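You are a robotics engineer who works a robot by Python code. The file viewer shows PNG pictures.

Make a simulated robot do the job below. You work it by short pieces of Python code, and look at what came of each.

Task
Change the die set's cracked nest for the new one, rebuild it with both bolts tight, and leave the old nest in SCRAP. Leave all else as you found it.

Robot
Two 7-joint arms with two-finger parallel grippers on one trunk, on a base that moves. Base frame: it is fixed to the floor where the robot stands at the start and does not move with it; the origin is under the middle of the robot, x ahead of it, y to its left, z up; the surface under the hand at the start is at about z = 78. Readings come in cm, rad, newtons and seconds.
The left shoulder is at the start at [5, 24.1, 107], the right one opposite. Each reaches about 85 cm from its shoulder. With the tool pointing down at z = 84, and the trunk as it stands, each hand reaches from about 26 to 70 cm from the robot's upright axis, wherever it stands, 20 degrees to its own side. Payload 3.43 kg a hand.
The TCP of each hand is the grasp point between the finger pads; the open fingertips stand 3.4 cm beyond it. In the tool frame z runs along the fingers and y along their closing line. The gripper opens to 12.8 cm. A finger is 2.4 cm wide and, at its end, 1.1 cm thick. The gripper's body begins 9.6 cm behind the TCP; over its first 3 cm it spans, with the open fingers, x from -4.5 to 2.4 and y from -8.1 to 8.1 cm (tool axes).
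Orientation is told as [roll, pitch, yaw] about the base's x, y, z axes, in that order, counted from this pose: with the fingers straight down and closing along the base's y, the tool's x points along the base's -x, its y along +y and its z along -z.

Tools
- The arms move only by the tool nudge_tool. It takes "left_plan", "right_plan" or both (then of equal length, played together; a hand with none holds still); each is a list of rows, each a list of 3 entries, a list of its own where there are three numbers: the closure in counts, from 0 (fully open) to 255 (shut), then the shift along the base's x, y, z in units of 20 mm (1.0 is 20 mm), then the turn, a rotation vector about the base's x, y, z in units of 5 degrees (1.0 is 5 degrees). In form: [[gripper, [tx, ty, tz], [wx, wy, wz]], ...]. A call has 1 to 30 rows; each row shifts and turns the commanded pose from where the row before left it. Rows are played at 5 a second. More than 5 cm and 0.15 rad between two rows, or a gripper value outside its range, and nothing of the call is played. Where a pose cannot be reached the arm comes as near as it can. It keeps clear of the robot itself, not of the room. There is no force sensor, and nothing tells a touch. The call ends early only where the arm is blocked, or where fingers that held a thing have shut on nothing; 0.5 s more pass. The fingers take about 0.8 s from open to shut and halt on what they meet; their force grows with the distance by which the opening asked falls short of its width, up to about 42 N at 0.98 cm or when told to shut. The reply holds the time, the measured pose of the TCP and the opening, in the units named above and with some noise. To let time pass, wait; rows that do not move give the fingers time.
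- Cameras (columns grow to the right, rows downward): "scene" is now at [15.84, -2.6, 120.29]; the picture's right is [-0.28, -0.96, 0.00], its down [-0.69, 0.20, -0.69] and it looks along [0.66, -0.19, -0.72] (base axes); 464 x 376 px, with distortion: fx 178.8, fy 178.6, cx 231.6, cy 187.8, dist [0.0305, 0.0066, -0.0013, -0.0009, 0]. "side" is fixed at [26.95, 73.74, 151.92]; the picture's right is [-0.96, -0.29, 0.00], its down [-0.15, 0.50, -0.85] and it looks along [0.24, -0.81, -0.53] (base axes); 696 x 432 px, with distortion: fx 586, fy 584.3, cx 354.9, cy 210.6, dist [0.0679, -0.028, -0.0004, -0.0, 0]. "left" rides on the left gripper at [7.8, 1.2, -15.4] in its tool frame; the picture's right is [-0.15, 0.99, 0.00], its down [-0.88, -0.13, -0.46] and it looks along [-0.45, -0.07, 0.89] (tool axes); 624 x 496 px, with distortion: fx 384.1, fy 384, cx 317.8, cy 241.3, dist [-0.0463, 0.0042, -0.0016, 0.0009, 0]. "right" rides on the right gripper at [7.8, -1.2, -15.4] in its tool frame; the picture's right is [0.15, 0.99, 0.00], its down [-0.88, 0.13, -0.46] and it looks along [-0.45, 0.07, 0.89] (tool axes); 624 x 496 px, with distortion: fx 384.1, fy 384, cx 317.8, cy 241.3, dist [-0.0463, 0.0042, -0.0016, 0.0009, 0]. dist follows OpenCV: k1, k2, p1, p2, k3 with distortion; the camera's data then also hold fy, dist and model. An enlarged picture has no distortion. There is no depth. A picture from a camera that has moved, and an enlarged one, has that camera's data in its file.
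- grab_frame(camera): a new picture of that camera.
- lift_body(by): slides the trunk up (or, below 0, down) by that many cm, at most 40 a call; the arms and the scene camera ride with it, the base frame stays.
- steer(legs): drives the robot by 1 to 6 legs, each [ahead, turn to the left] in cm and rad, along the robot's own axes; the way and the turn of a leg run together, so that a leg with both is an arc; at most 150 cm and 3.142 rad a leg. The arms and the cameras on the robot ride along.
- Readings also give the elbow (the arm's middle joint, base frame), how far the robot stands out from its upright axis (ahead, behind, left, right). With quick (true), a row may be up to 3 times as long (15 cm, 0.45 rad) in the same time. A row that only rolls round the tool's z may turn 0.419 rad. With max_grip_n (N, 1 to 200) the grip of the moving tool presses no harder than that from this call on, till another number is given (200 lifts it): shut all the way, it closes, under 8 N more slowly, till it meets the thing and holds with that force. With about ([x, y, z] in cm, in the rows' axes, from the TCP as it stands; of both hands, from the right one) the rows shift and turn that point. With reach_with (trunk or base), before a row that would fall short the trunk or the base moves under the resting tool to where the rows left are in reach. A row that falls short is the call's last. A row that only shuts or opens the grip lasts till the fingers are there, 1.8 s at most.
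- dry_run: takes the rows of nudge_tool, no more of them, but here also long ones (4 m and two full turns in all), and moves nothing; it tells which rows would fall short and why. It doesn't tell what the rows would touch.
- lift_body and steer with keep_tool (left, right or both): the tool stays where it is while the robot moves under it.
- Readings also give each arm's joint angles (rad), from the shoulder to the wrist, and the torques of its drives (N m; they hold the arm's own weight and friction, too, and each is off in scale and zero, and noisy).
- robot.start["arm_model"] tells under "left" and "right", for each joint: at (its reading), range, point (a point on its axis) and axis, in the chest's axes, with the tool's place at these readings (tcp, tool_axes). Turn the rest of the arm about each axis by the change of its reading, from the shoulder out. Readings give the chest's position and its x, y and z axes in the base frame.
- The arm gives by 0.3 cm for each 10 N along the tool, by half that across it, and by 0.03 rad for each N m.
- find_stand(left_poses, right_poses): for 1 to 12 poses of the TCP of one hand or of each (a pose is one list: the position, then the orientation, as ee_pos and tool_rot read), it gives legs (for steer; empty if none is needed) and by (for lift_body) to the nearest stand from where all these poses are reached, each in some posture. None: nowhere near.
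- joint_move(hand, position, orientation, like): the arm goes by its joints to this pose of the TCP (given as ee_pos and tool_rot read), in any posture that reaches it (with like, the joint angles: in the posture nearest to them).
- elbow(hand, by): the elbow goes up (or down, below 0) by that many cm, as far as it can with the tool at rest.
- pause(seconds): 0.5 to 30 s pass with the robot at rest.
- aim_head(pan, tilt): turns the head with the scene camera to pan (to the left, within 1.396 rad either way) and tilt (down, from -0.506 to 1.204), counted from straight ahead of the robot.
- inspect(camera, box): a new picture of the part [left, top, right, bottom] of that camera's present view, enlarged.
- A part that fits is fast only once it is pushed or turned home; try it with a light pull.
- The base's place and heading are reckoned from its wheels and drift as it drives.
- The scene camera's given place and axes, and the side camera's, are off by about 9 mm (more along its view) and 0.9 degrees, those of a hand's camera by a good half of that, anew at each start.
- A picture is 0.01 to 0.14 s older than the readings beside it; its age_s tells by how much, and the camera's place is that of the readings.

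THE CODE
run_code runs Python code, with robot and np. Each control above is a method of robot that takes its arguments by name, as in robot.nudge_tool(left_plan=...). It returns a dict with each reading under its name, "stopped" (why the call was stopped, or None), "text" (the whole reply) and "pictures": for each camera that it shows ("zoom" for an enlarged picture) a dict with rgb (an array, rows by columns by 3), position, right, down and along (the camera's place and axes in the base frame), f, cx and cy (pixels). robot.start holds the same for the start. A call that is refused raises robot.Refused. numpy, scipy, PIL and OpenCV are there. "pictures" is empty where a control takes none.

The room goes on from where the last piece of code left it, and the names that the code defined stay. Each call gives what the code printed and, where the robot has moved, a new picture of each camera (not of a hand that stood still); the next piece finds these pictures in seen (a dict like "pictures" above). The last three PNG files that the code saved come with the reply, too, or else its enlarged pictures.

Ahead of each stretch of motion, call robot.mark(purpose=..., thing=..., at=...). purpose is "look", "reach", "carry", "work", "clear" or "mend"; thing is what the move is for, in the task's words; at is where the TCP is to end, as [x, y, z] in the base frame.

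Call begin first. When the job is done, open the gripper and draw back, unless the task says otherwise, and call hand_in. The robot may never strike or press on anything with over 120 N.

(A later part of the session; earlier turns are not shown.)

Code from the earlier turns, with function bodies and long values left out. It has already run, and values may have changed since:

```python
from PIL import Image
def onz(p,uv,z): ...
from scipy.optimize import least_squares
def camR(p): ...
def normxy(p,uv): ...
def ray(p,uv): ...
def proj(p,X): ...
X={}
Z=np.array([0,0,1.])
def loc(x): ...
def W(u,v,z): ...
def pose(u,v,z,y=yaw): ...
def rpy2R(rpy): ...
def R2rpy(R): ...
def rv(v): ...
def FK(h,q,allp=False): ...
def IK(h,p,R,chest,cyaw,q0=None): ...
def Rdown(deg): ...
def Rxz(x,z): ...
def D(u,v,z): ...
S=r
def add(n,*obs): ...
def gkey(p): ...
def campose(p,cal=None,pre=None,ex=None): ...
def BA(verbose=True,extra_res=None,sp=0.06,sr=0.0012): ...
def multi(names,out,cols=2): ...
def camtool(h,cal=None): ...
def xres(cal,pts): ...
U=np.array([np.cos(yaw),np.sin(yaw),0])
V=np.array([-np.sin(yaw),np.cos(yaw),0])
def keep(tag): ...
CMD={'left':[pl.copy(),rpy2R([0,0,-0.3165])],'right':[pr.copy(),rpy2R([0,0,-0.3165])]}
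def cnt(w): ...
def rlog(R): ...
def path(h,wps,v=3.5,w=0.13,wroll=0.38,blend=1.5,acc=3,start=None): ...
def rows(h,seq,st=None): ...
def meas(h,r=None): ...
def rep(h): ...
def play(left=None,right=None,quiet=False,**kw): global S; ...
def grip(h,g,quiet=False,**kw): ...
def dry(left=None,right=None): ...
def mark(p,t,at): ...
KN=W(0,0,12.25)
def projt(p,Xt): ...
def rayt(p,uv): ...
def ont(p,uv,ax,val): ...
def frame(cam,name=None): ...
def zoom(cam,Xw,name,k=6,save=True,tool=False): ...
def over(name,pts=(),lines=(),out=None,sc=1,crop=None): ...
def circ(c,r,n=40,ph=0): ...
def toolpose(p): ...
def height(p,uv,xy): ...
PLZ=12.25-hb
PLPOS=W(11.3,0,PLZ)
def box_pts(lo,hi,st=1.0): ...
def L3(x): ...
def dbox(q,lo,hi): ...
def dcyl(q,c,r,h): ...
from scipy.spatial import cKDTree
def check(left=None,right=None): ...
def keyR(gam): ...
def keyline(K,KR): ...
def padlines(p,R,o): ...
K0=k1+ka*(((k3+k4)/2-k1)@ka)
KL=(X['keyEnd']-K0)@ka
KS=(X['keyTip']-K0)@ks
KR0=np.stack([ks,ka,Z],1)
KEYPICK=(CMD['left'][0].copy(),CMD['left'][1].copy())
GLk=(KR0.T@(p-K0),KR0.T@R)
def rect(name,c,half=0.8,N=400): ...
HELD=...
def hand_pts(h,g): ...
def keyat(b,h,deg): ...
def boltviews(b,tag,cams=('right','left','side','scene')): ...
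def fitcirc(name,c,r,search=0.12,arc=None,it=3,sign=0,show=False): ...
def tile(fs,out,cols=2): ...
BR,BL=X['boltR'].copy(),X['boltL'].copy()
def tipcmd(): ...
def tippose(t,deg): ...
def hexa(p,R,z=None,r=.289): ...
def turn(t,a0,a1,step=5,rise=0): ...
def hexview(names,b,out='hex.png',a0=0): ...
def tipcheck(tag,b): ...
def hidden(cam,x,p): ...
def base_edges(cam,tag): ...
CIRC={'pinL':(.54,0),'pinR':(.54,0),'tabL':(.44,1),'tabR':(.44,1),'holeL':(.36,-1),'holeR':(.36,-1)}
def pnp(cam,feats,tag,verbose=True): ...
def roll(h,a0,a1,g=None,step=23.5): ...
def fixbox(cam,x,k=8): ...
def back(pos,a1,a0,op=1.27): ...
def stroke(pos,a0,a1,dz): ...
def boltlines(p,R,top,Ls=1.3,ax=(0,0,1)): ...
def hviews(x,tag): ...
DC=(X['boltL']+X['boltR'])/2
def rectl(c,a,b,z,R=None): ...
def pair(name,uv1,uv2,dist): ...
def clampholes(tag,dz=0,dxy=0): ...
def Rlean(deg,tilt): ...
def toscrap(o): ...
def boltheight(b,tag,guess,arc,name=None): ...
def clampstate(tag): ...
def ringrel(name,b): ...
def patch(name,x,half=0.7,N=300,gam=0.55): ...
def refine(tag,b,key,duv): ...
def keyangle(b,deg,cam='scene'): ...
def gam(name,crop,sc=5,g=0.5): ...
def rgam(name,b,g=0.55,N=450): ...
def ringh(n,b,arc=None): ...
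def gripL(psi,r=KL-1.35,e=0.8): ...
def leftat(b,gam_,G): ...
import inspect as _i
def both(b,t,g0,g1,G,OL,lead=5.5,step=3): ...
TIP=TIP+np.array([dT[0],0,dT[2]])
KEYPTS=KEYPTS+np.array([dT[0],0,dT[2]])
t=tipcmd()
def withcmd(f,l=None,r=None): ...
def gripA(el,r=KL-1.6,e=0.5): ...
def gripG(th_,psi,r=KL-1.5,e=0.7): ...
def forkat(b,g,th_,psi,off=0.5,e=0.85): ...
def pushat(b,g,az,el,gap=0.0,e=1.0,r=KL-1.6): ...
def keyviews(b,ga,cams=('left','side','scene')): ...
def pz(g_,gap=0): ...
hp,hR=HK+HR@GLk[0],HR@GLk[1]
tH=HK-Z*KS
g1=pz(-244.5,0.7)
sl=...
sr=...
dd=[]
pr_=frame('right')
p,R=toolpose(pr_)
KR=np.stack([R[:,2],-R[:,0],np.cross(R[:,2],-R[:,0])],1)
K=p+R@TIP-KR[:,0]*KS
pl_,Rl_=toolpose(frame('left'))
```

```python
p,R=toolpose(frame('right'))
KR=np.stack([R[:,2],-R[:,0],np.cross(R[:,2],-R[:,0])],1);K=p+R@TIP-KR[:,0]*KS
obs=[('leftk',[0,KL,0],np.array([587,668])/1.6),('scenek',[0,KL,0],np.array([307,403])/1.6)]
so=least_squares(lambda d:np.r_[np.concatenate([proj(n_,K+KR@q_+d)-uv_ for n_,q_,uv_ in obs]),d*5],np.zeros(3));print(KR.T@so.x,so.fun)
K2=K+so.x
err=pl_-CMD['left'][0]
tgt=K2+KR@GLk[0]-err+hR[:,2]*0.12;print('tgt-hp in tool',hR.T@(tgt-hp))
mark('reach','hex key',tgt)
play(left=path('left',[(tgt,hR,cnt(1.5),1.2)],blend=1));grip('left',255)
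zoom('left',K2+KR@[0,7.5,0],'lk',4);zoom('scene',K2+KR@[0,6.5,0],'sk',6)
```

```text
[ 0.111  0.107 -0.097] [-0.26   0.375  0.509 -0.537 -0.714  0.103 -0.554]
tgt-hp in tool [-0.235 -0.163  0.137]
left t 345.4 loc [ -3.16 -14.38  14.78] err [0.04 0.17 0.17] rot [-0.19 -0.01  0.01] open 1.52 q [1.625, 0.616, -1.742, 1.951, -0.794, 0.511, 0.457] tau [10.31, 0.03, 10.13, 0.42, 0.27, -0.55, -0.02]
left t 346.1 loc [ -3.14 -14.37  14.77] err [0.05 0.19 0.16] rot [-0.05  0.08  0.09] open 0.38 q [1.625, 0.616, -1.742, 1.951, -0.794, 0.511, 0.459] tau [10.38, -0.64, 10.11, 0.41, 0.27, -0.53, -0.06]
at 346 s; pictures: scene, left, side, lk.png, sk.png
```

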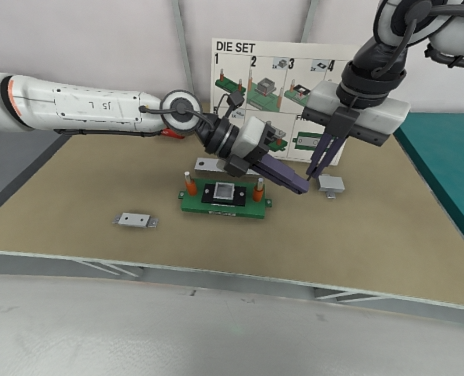

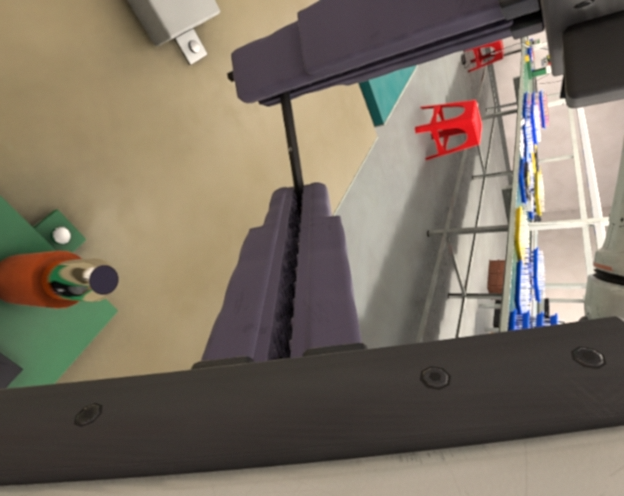

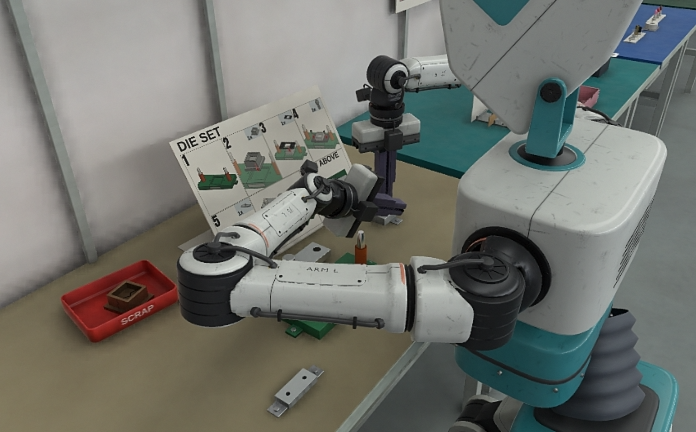

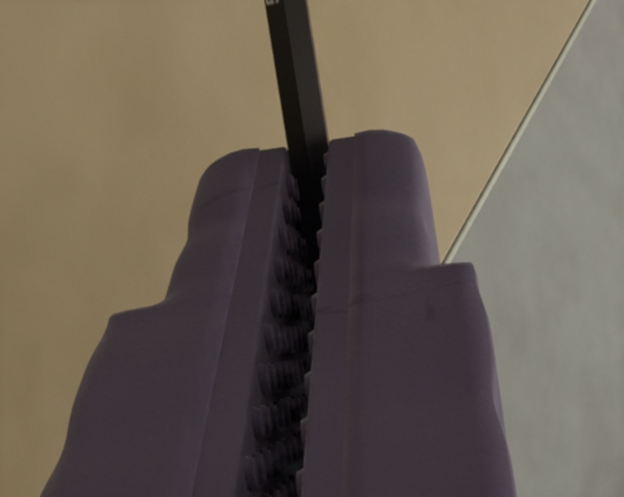

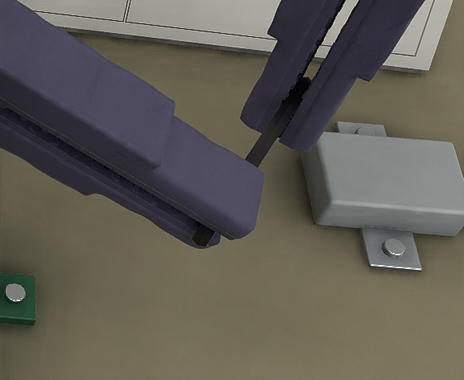

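```python
rp,rR=CMD['right']
st=(rp,rR,cnt(2.5))
sr=path('right',[(rp+Z*3.5+D(.5,-1.5,0),rR,cnt(3),2),(W(0,-43,20),rR,0)],start=st)
Kt=-GLk[1].T@GLk[0];KRt=GLk[1].T
HELD['left']=np.array([Kt+KRt@q_ for q_ in [[0,y_,0] for y_ in np.linspace(0,KL,20)]+[[x_,0,0] for x_ in np.linspace(0,KS,8)]])
kp,kR=KEYPICK
sl=[(CMD['left'][0],CMD['left'][1],255)]*4+path('left',[(kp+Z*4+D(-1,1,0),kR,255),(kp+Z*0.9,kR,255,1.5)])
check(sl[3:],sr[3:]);dry(sl,sr)
mark('clear','hex key',sr[-1][0])
grip('right',cnt(2.5))
play(sl[:3],sr[:3])
if S['left_opening']>0.25:
    mark('carry','hex key',kp)
    play(sl[3:],sr[3:])
    pl_,Rl_=toolpose(frame('left'))
    for c_ in('left','scene','side'):
        zoom(c_,K0+KR0@[1,4.5,.5],c_+'k',{'left':2,'side':6,'scene':6}[c_],False)
        over(c_+'k',[proj(c_+'k',keyline(K0,KR0))],[proj(c_+'k',keyline(pl_+Rl_@Kt,Rl_@KRt))],sc=1.5)
```

```text
clear 19 {'hands': (2.48, 0), 'lf-rest': (0.46, 18), 'lf-table': (1.44, 18)}
22 rows: every row is in reach
right t 346.9 loc [  2.27 -20.63  14.71] err [-0.2   0.03 -0.14] rot [-0.26  0.02  0.01] open 2.51 q [1.78, 0.668, -1.527, 1.862, -1.365, 1.691, 1.775] tau [12.64, -0.86, 7.22, -1.02, -0.02, 0.05, -0.05]
left t 348.1 loc [ -3.16 -14.38  14.77] err [0.04 0.17 0.16] rot [-0.05  0.08 -0.03] open 0.38 q [1.625, 0.616, -1.742, 1.951, -0.794, 0.511, 0.457] tau [10.34, -0.2, 10.29, 0.16, 0.28, -0.56, -0.03]
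right t 348.1 loc [  2.62 -23.12  18.09] err [-0.15  0.   -0.08] rot [ 0.32  0.07 -0.11] open 3.42 q [1.829, 0.726, -1.485, 1.831, -1.312, 1.761, 1.705] tau [12.69, -1.23, 6.96, -1.39, -0.08, 0.11, 0.03]
left t 352.3 loc [  5.24 -23.7    5.21] err [0.1  0.17 0.09] rot [0.24 0.12 0.24] open 0.38 q [1.983, -0.209, -2.082, 1.616, -1.866, 0.761, 0.4] tau [9.57, 3.08, 7.28, -1.77, -0.35, -0.17, 0.02]
right t 352.3 loc [ -0.34 -43.02  19.92] err [-0.34 -0.02 -0.08] rot [ 0.16 -0.17  0.29] open 12.8 q [1.88, 1.241, -1.461, 1.854, -1.351, 1.922, 1.218] tau [9.16, -2.49, 6.88, -0.88, -0.04, -0.05, -0.06]
at 352 s; pictures: scene, right, left, side, leftk.png, scenek.png, sidek.png
```

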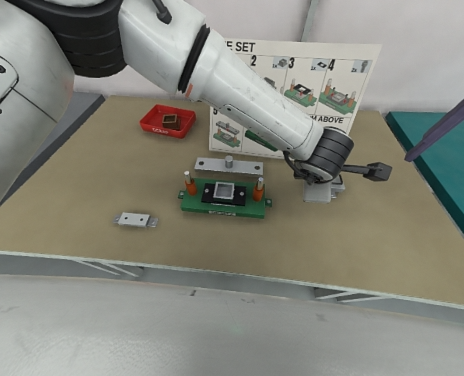

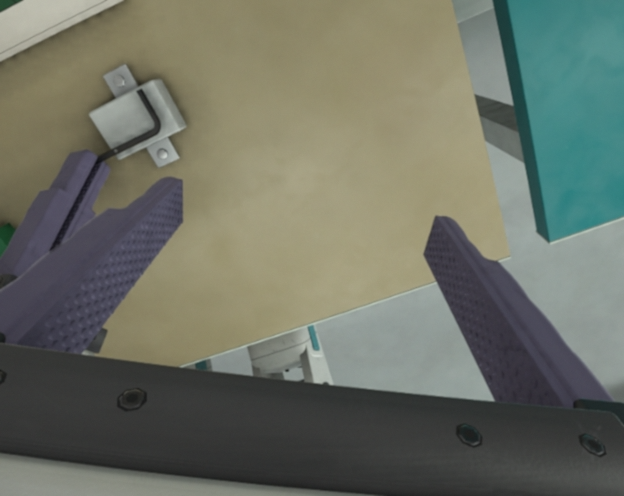

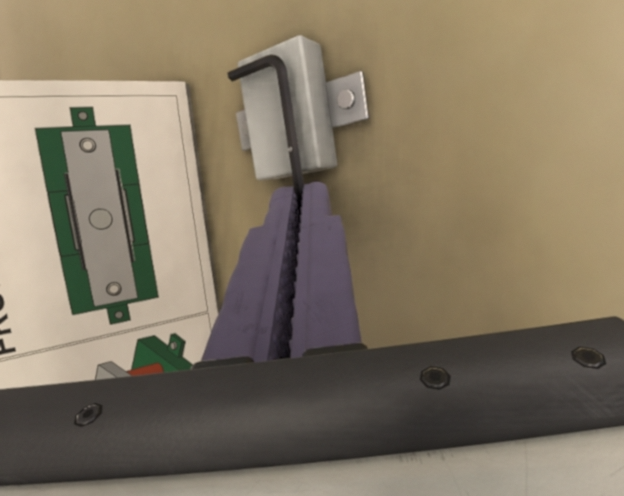

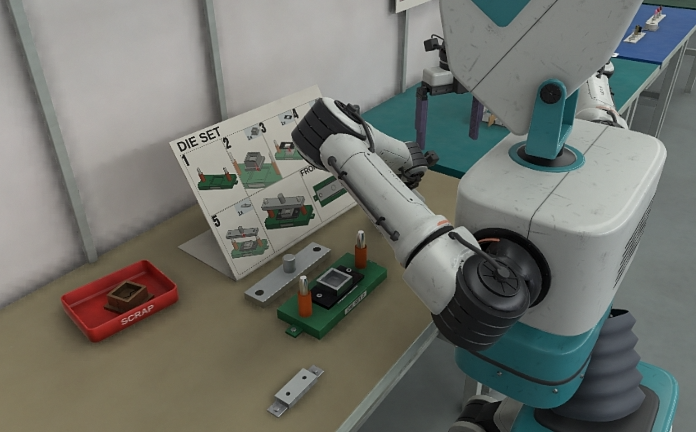

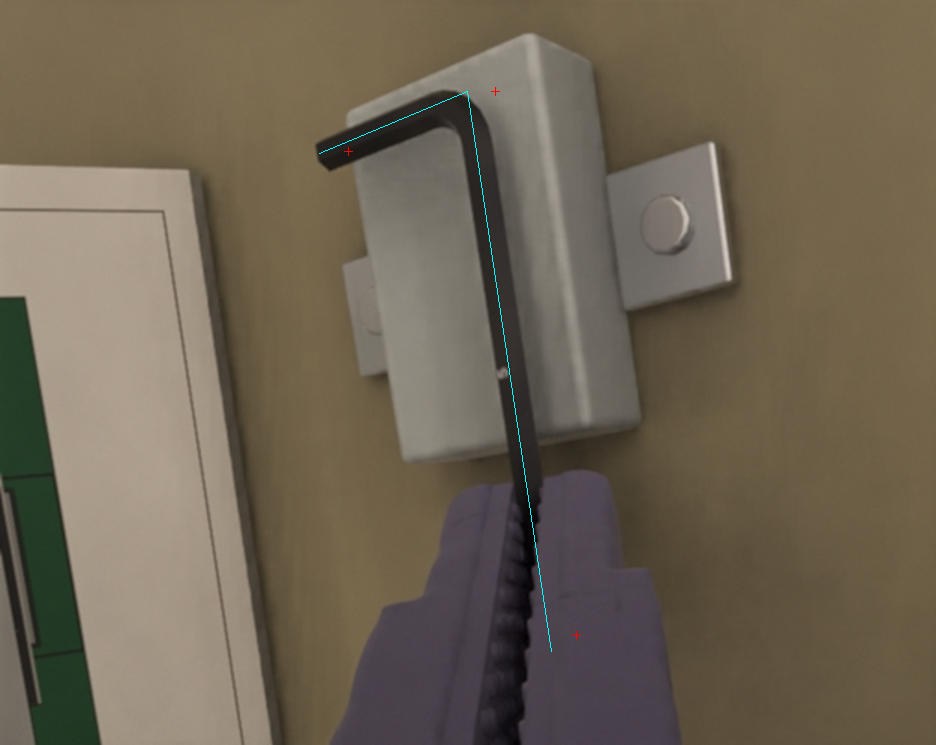

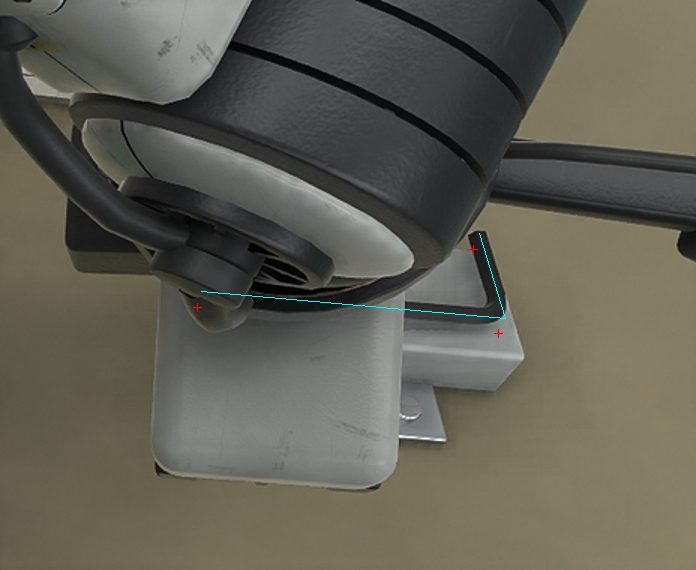

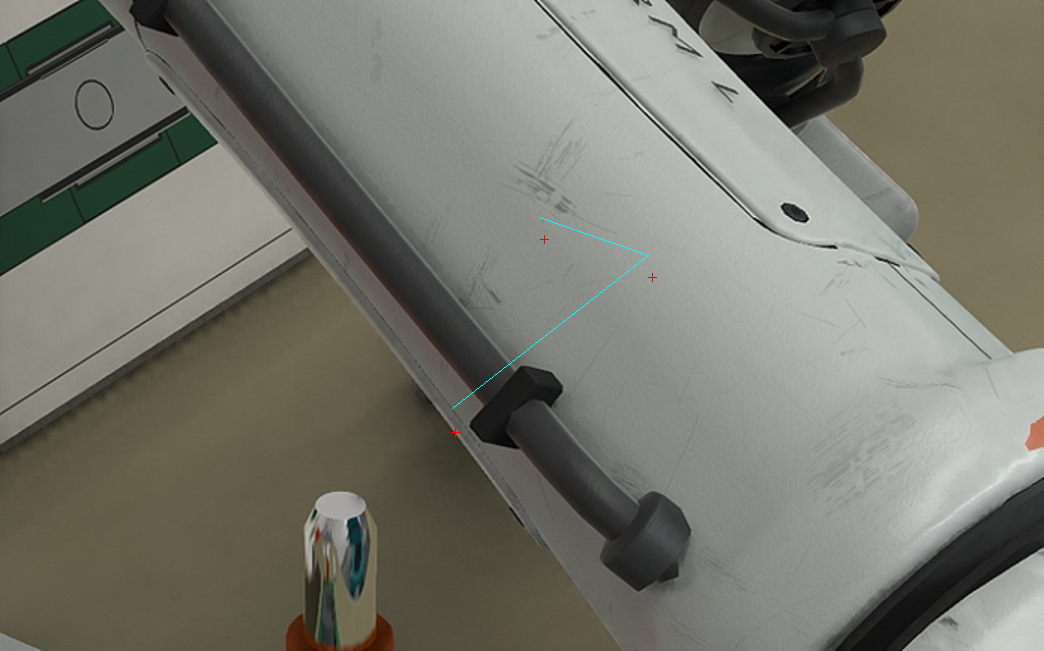

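```python
Kw=pl_+Rl_@Kt;print(loc(Kw)-loc(K0))
tgt=CMD['left'][0]+(K0-Kw)+D(0,-0.05,0.0)
mark('carry','hex key',tgt)
play(left=path('left',[(tgt,kR,255,0.5)],blend=1))
zoom('right',K0+KR0@[1,4.5,0],'rk',3)
mark('clear','hex key',tgt-kR[:,2]*2)
grip('left',cnt(1.4))
zoom('left',K0+KR0@[1,4.5,0],'lk',2);zoom('right',K0+KR0@[1,4.5,0],'rk2',3)
HELD.pop('left')
R0_=Rdown(0);mid=lambda f:rv(f*rlog(R0_@kR.T))@kR
sl=path('left',[(tgt-kR[:,2]*2.2,kR,cnt(1.4),1.2),(W(6,-17,12),mid(.25),cnt(2.5)),(W(10,-7,14),mid(.75),cnt(4)),(PLPOS+Z*5.3,R0_,cnt(4))])
check(sl);dry(sl)
```

```text
[0.07 0.13 0.72]
left t 353.3 loc [  5.12 -23.9    4.61] err [0.05 0.15 0.21] rot [-0.16  0.19  0.18] open 0.38 q [1.918, -0.192, -2.046, 1.613, -1.923, 0.812, 0.394] tau [9.79, 2.36, 6.78, -1.24, -0.24, -0.1, -0.01]
left t 354.3 loc [  5.09 -23.95   4.43] err [0.02 0.1  0.03] rot [-0.16  0.19  0.18] open 1.39 q [1.916, -0.194, -2.047, 1.613, -1.927, 0.81, 0.398] tau [10.03, 1.79, 8.25, -1.71, -0.29, -0.09, -0.03]
clear 16 {'lf-table': (0.71, 0), 'lf-rest': (0.33, 0), 'hands': (8.03, 0), 'lf-plate': (2.62, 15)}
16 rows: every row is in reach
at 354 s; pictures: scene, left, side, rk.png, lk.png, rk2.png
```

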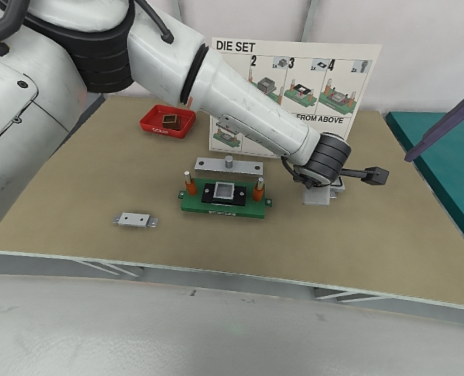

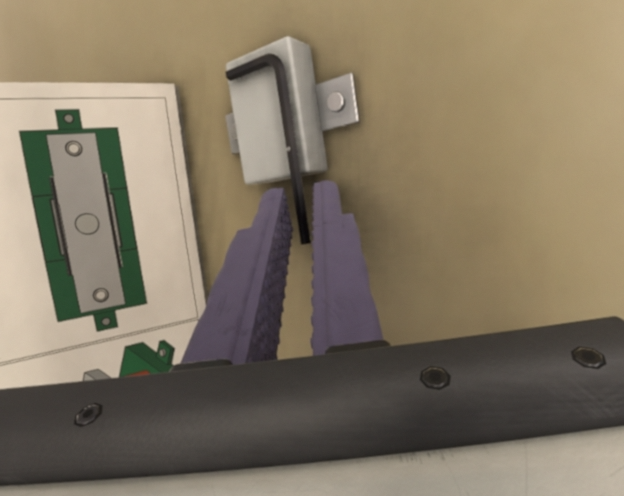

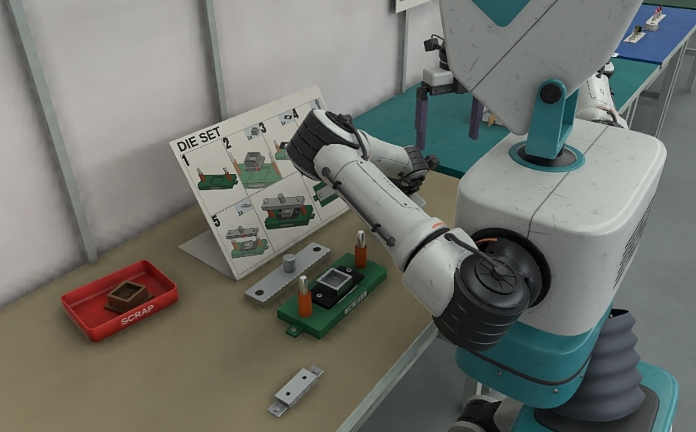

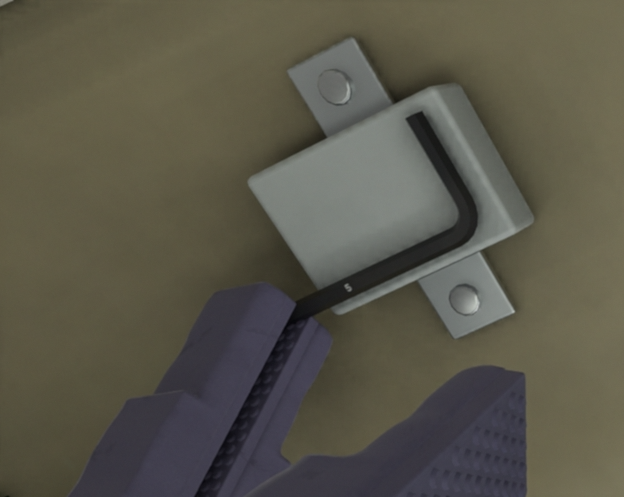

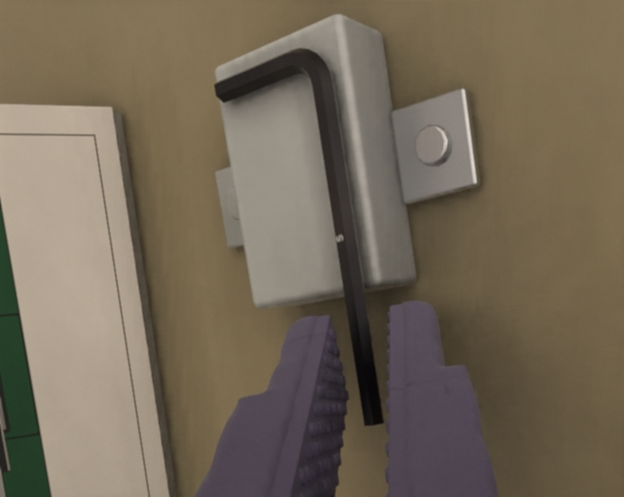

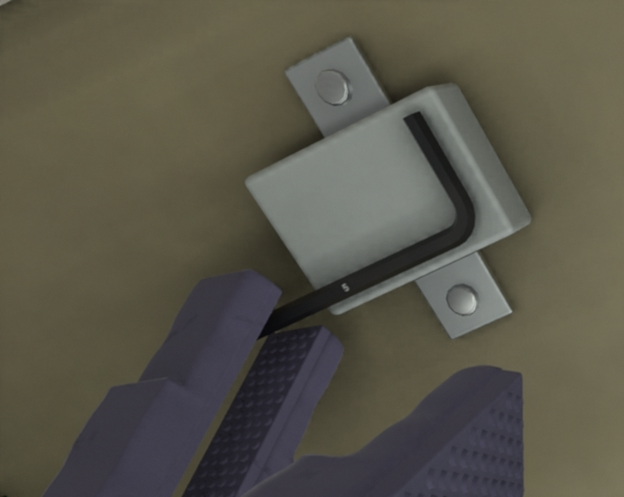

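```python
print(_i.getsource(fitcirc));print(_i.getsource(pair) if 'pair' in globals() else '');print(CIRC,{k:loc(X[k]) for k in X if 'pin' in k or 'hole' in k or 'knob' in k or 'kn' in k}, KN if 'KN' in globals() else None,PLZ)
for c_,k_ in(('scene',6),('side',7)):
    zoom(c_,W(11.3,0,2),'pl'+c_,k_,False)
    over('pl'+c_,[],[proj('pl'+c_,circ(W(11.34,v_,1.65),.8)) for v_ in(-8.79,8.71)]+[proj('pl'+c_,circ(W(11.34,-0.04,4.7),1.25))],sc=2)
```

```text
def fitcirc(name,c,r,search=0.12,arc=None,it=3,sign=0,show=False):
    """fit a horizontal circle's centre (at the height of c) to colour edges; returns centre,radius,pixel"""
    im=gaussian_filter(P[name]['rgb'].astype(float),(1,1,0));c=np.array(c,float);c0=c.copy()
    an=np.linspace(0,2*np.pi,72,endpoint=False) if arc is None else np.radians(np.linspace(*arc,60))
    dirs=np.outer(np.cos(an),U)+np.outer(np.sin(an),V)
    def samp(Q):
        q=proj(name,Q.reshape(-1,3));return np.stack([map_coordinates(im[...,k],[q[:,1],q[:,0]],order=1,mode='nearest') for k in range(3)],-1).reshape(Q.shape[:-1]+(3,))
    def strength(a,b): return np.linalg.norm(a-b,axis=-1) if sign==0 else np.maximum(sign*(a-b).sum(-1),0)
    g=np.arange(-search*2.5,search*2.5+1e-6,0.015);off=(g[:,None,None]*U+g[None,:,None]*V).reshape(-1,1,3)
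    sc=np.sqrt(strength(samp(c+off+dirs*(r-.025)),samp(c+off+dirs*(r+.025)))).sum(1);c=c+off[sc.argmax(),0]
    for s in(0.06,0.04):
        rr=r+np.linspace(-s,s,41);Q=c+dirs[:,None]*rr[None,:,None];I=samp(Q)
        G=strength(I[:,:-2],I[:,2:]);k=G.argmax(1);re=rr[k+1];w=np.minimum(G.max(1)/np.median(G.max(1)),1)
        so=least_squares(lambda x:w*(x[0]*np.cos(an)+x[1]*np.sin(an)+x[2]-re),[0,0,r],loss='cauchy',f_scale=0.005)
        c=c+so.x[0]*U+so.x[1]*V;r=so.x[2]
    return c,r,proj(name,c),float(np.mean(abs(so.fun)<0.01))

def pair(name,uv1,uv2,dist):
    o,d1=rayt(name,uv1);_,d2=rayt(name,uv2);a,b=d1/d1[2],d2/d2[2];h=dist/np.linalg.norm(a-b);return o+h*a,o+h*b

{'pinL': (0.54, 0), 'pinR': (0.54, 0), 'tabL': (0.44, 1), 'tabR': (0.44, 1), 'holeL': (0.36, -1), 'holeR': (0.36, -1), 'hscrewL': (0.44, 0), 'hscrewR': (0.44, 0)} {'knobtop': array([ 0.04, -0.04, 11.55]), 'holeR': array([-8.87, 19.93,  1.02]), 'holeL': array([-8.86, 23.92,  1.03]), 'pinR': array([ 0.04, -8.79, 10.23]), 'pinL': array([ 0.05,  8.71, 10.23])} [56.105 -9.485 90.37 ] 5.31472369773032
at 354 s; pictures: plscene.png, plside.png
```

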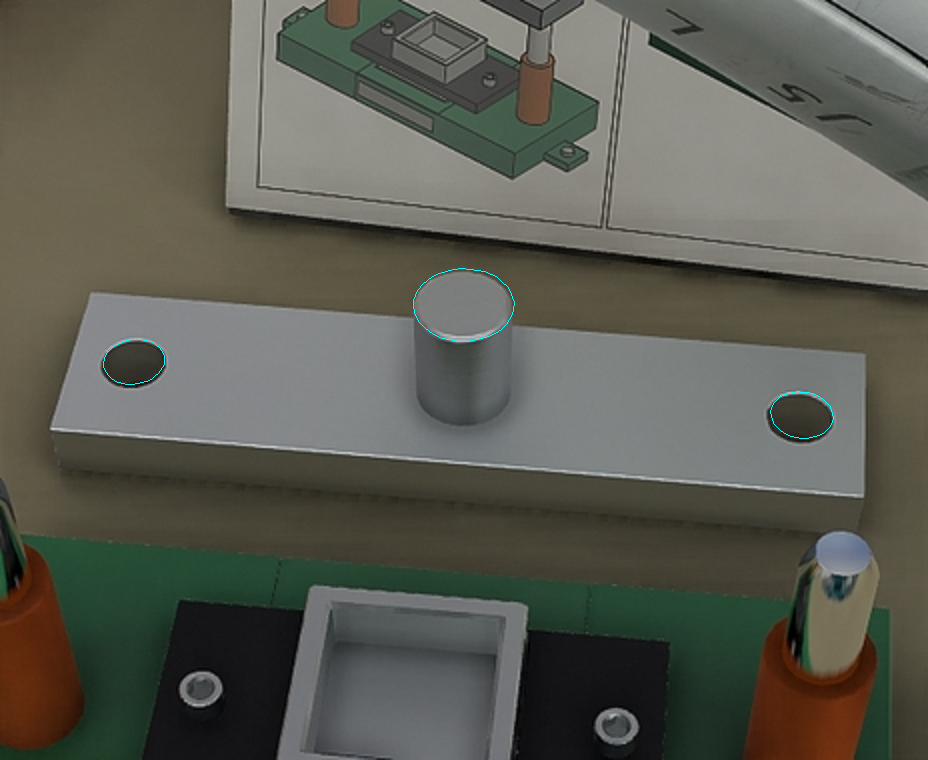

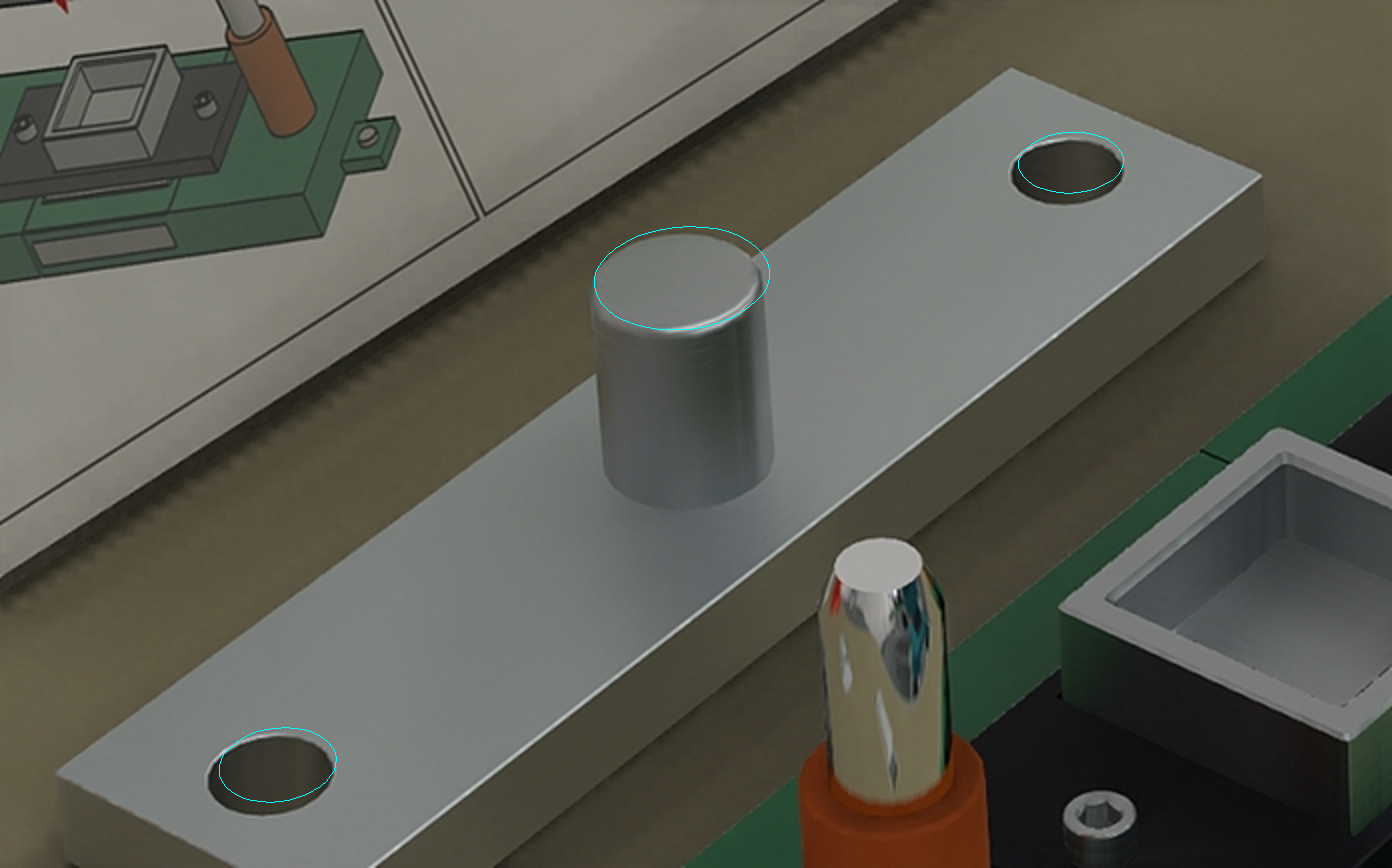

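```python
for c_ in('scene','side'):
    print([(loc(fitcirc('pl'+c_,W(11.34,v_,1.6),.85,sign=-1)[0])) for v_ in(-8.75,8.75)])
PLG=PLPOS+D(-0.03,-0.03,0)
sl=path('left',[(tgt-kR[:,2]*2.2,kR,cnt(1.4),1.2),(W(6,-17,12),mid(.25),cnt(2.5)),(W(10,-7,14),mid(.8),cnt(4.3)),(PLG+Z*5.0,R0_,cnt(4.3)),(PLG,R0_,cnt(4),1.6)])
check(sl);dry(sl)
play(sl[:4])
mark('reach','top plate',PLG)
play(sl[4:])
pl_,Rl_=toolpose(frame('left'));print(loc(pl_))
zoom('left',W(11.3,0,3),'lk',3);zoom('side',W(11.3,0,3),'sk',7)
```

```text
[array([11.27, -8.73,  1.6 ]), array([11.31,  8.73,  1.6 ])]
[array([11.28, -8.61,  1.6 ]), array([11.31,  8.9 ,  1.6 ])]
clear 19 {'lf-table': (0.72, 0), 'lf-rest': (0.33, 0), 'hands': (8.03, 0), 'lf-plate': (0.46, 18)}
19 rows: every row is in reach
left t 355.7 loc [  4.71 -20.48   8.92] err [-0.19  0.06  0.19] rot [ 0.05 -0.08 -0.3 ] open 1.86 q [2.014, -0.038, -1.988, 1.714, -1.728, 0.801, 0.051] tau [9.52, 1.71, 8.47, -2.1, -0.21, -0.16, 0.03]
left t 359.2 loc [11.24  0.08  5.34] err [-0.03  0.11  0.03] rot [ 0.17 -0.11  0.01] open 4.15 q [1.789, 0.258, -1.899, 1.365, -1.307, 1.356, -2.105] tau [12.05, 0.58, 8.38, -0.79, -0.03, -0.06, 0.01]
[11.15  0.01  5.44]
at 359 s; pictures: scene, left, side, lk.png, sk.png
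```

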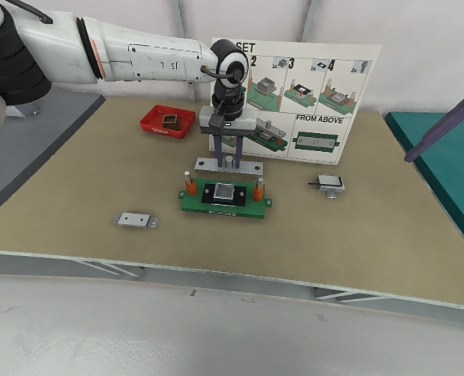

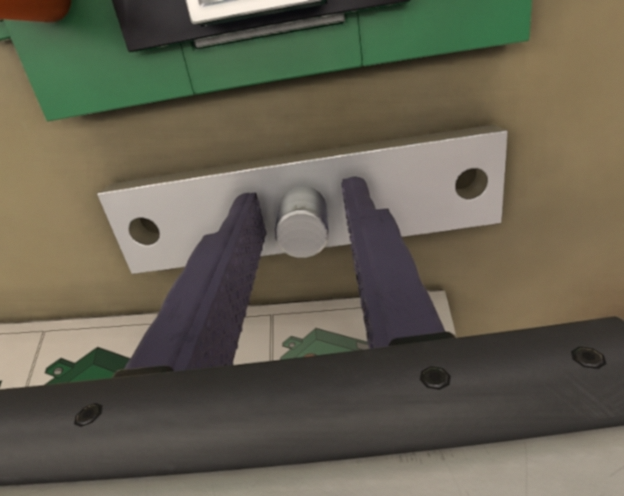

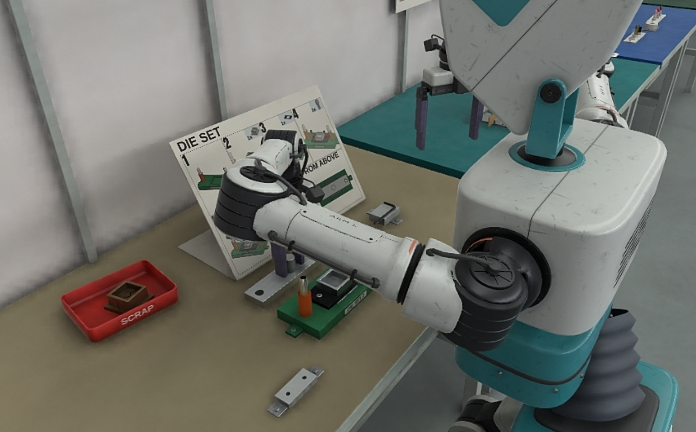

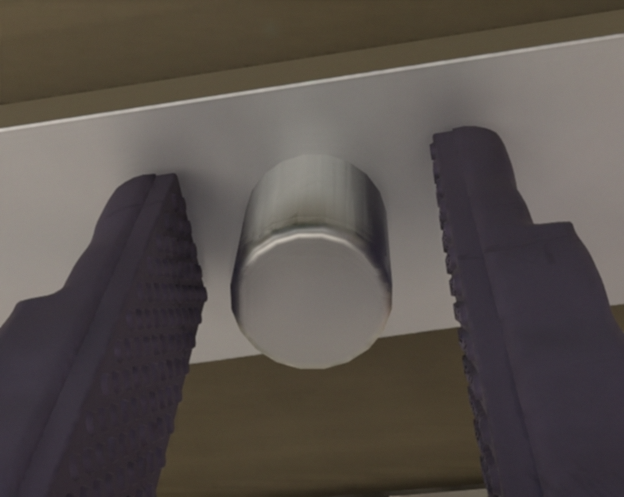

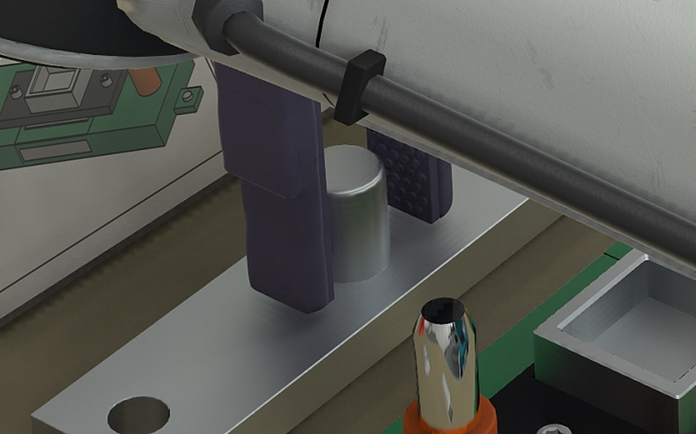

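```python
grip('left',255)
assert 2.2<S['left_opening']<2.6
HOV=W(0.0,-0.08,16.15)
sl=path('left',[(PLG+Z*2.0,R0_,255,1.5),(W(8,0,15),R0_,255,3),(W(4.5,0,17.3),R0_,255,2.5),(W(0.3,-.08,17.0),R0_,255,2),(HOV,R0_,255,0.8)])
print([tuple(map(float,loc(a[0]))) for a in sl])
mark('carry','top plate',W(0,-0.05,12.25))
play(sl)
pl_,Rl_,obl=pnp('left',[],'p1')
for nm,v_ in(('L',8.71),('R',-8.79)):
    zoom('left',W(0,v_,11.5),'l'+nm,4,False);zoom('scene',W(0,v_,11),'s'+nm,8,False);zoom('side',W(0,v_,11),'d'+nm,8,False)
ns=['lL','sL','dL','lR','sR','dR']
for n_ in ns:
    v_=8.71 if n_[1]=='L' else -8.79
    over(n_,[],[proj(n_,circ(W(.045,v_,10.23),.54)),proj(n_,circ(W(.045,v_,loc(pl_)[2]-5.36+1.6),.85))],out='_'+n_,sc=1.3 if n_[0]=='s' else 1)
tile(['_'+n_ for n_ in ns],'pv.png',3);import os;[os.remove('_'+n_+'.png') for n_ in ns]
```

```text
left t 360.6 loc [11.25  0.12  5.28] err [-0.02  0.15 -0.03] rot [0.17 0.   0.01] open 2.42 q [1.787, 0.262, -1.899, 1.363, -1.307, 1.358, -2.11] tau [13.94, 0.1, 10.53, -1.59, 0.0, 0.09, -0.02]
[(11.27, -0.03, 5.81), (11.1, -0.03, 7.24), (10.35, -0.02, 9.49), (9.22, -0.01, 12.13), (7.93, -0.0, 14.52), (6.17, 0.0, 16.2), (4.2, -0.01, 17.05), (2.28, -0.04, 17.14), (0.72, -0.07, 16.88), (0.09, -0.08, 16.4), (0.0, -0.08, 16.15)]
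left t 363.8 loc [ 0.17  0.14 16.31] err [0.17 0.22 0.16] rot [0.29 0.   0.01] open 2.42 q [2.068, 0.398, -1.792, 1.794, -1.133, 1.464, -1.827] tau [11.35, 0.95, 10.54, -2.13, -0.03, -0.04, 0.0]
pnp left [ 0.08  0.09 16.35] vs cmd [0.078 0.165 0.205] [ 0.14 -0.04  0.01] {'pinL': 35.9, 'pinR': 15.1, 'tabL': 4.5, 'tabR': 3.8} edges 16 0.2
at 364 s; pictures: scene, left, side
```

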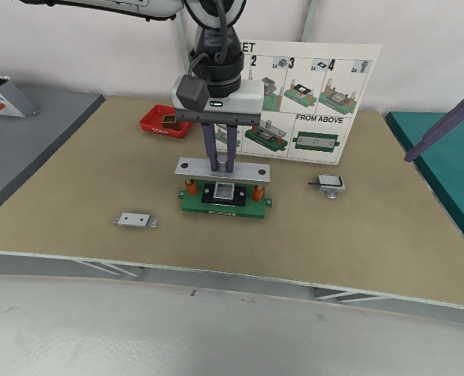

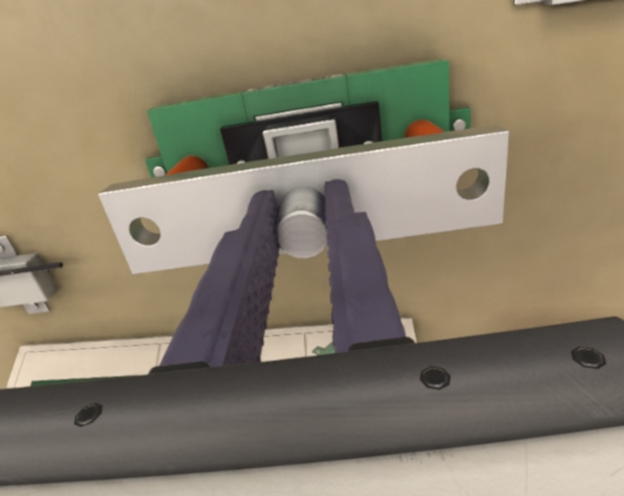

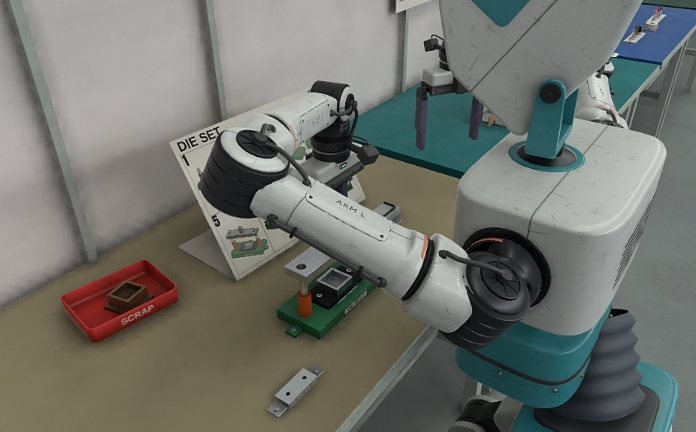

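```python
Image.open('pv.png').save('pv2.png')
def holes(z0,tag=''):
    out={}
    for nm,v_,cs in(('L',8.71,'lsd'),('R',-8.79,'ls')):
        ob_=[]
        for c_ in cs:
            n_=c_+nm+tag;c,r,uv,q_=fitcirc(n_,W(.1,v_+.05,z0),.85,sign=-1,search=0.16);ob_.append((n_,uv));print(n_,loc(c),round(r,3),round(q_,2))
        so=least_squares(lambda x:np.concatenate([proj(n_,x)-uv for n_,uv in ob_]),W(0,v_,z0));out[nm]=so.x;print(nm,loc(so.x),'rel pin',loc(so.x)-loc(X['pin'+nm]),so.fun.round(1))
    return out
hh=holes(12.55)
```

```text
lL [ 0.34  8.78 12.55] 0.849 0.86
sL [ 0.29  8.79 12.55] 0.85 0.64
dL [ 0.28  8.87 12.55] 0.852 0.78
L [ 0.36  8.8  12.48] rel pin [0.31 0.09 2.25] [ 0.  -0.6  0.7 -0.3 -0.7 -0.3]
lR [ 0.3  -8.6  12.55] 0.849 0.83
sR [ 0.22 -8.69 12.55] 0.848 0.79
R [ 0.39 -8.71 12.35] rel pin [0.35 0.08 2.12] [-0.1  0.2 -0.3  0.3]
at 364 s; pictures: none, as the robot has not moved
```

```python
def platelines(hL,hR_,tilt=0):
    y_=(hL-hR_)/np.linalg.norm(hL-hR_);x_=np.cross(y_,Z);x_/=np.linalg.norm(x_);x_=rv(y_*tilt)@x_;z_=np.cross(x_,y_);c=(hL+hR_)/2
    top=np.array([c+x_*a*PW+y_*b*PLn for a,b in((1,1),(1,-1),(-1,-1),(-1,1),(1,1))]);return [top,top-z_*1.6]
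cs_=[onz('plside',np.array(q_)/2,W(0,0,1.6)[2]) for q_ in((1010,68),(1263,176),(56,773))];print([loc(c) for c in cs_])
PW=abs((cs_[0]-cs_[1])@U)/2;PLn=abs((cs_[0]-cs_[2])@V)/2
over('dL',[],[proj('dL',l) for l in platelines(hh['L'],hh['R'])]+[proj('dL',circ(X['pinL'],.54)),proj('dL',circ(W(.05,8.71,6.85),1.16))],sc=1.6,out='qa')
zoom('scene',W(0,0,11),'sA',4,False);over('sA',[],[proj('sA',l) for l in platelines(hh['L'],hh['R'])],sc=2.5,out='qb')
```

```text
[array([ 13.73, -10.27,   1.6 ]), array([  8.76, -10.24,   1.6 ]), array([13.74, 10.56,  1.6 ])]
at 364 s; pictures: qa.png, qb.png
```

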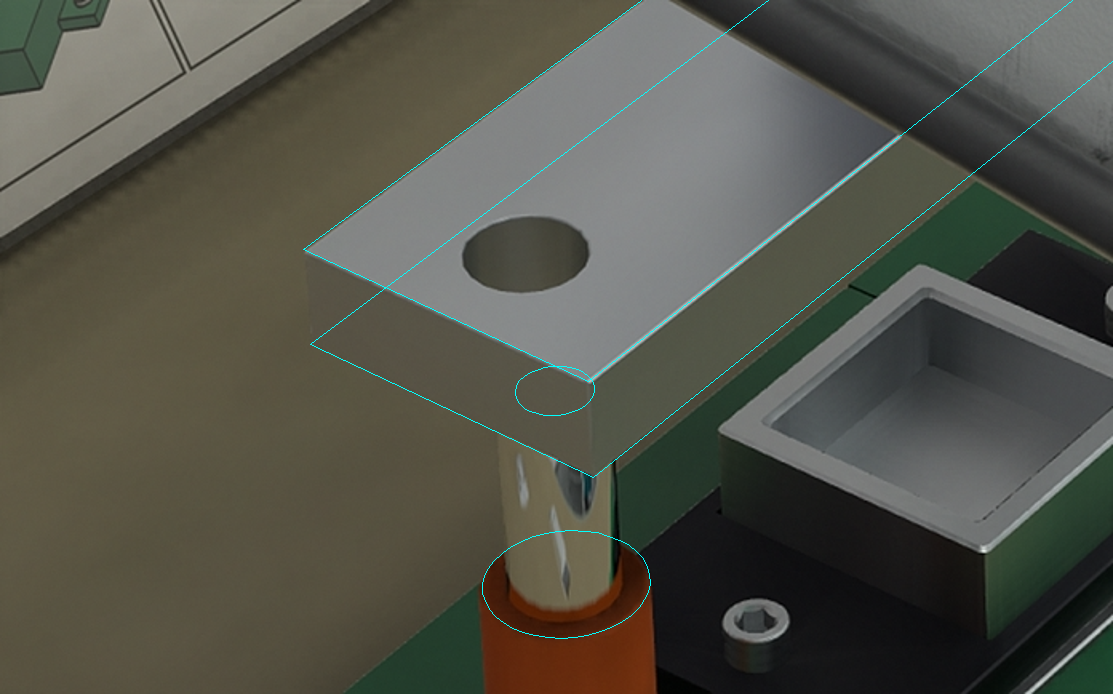

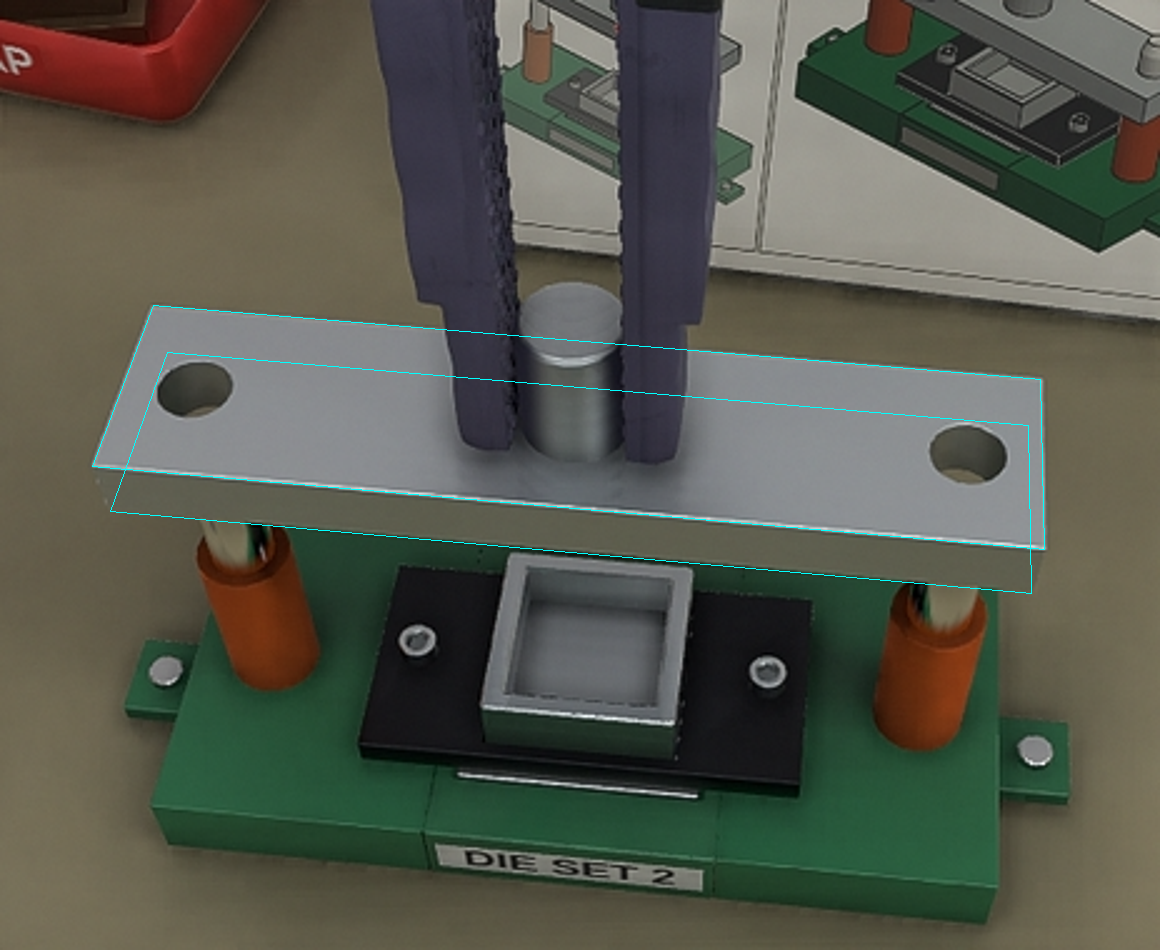

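```python
Rp_=rv(U*np.radians(-0.25))@R0_;q0=CMD['left'][0]+D(-0.3,-0.08,0)
sl=[(q0-Z*z_,Rp_,255) for z_ in(0.1,0.25,0.55,0.95,1.4,1.85)]
mark('carry','top plate',q0-Z*4.0)
play(sl)
pl_,Rl_,obl=pnp('left',[],'p2')
for nm,v_ in(('L',8.71),('R',-8.79)):
    zoom('left',W(0,v_,10.5),'l'+nm+'2',4,False);zoom('scene',W(0,v_,10),'s'+nm+'2',8,False);zoom('side',W(0,v_,10),'d'+nm+'2',8,False)
hh=holes(10.6,'2')
over('lL2',out='a');over('lR2',out='b');zoom('scene',W(0,0,9),'sA',4,False);over('sA',sc=2.2,out='qb')
```

```text
left t 365.3 loc [-0.25  0.13 14.41] err [0.05 0.29 0.11] rot [ 0.08 -0.34  0.01] open 2.42 q [2.037, 0.407, -1.81, 1.834, -1.173, 1.419, -1.801] tau [11.34, 0.49, 10.85, -1.71, 0.48, 0.08, -0.08]
pnp left [-0.35 -0.02 14.46] vs cmd [-0.047  0.139  0.163] [-0.04 -0.66  0.03] {'pinL': 0.6, 'pinR': 0.2, 'tabL': 12.9, 'tabR': 7.8} edges 16 0.9
lL2 [-0.05  8.64 10.6 ] 0.834 0.94
sL2 [-0.09  8.63 10.6 ] 0.84 0.62
dL2 [-0.1   8.84 10.6 ] 0.849 0.78
L [ 0.02  8.7  10.45] rel pin [-0.03 -0.01  0.22] [ 0.   0.4 -0.3  0.3  0.3  0.1]
lR2 [-0.02 -8.8  10.6 ] 0.843 0.75
sR2 [-0.03 -8.82 10.6 ] 0.844 0.72
R [-0.01 -8.82 10.57] rel pin [-0.05 -0.03  0.34] [-0.   0.1 -0.1  0.2]
at 365 s; pictures: scene, left, side, a.png, b.png, qb.png
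```

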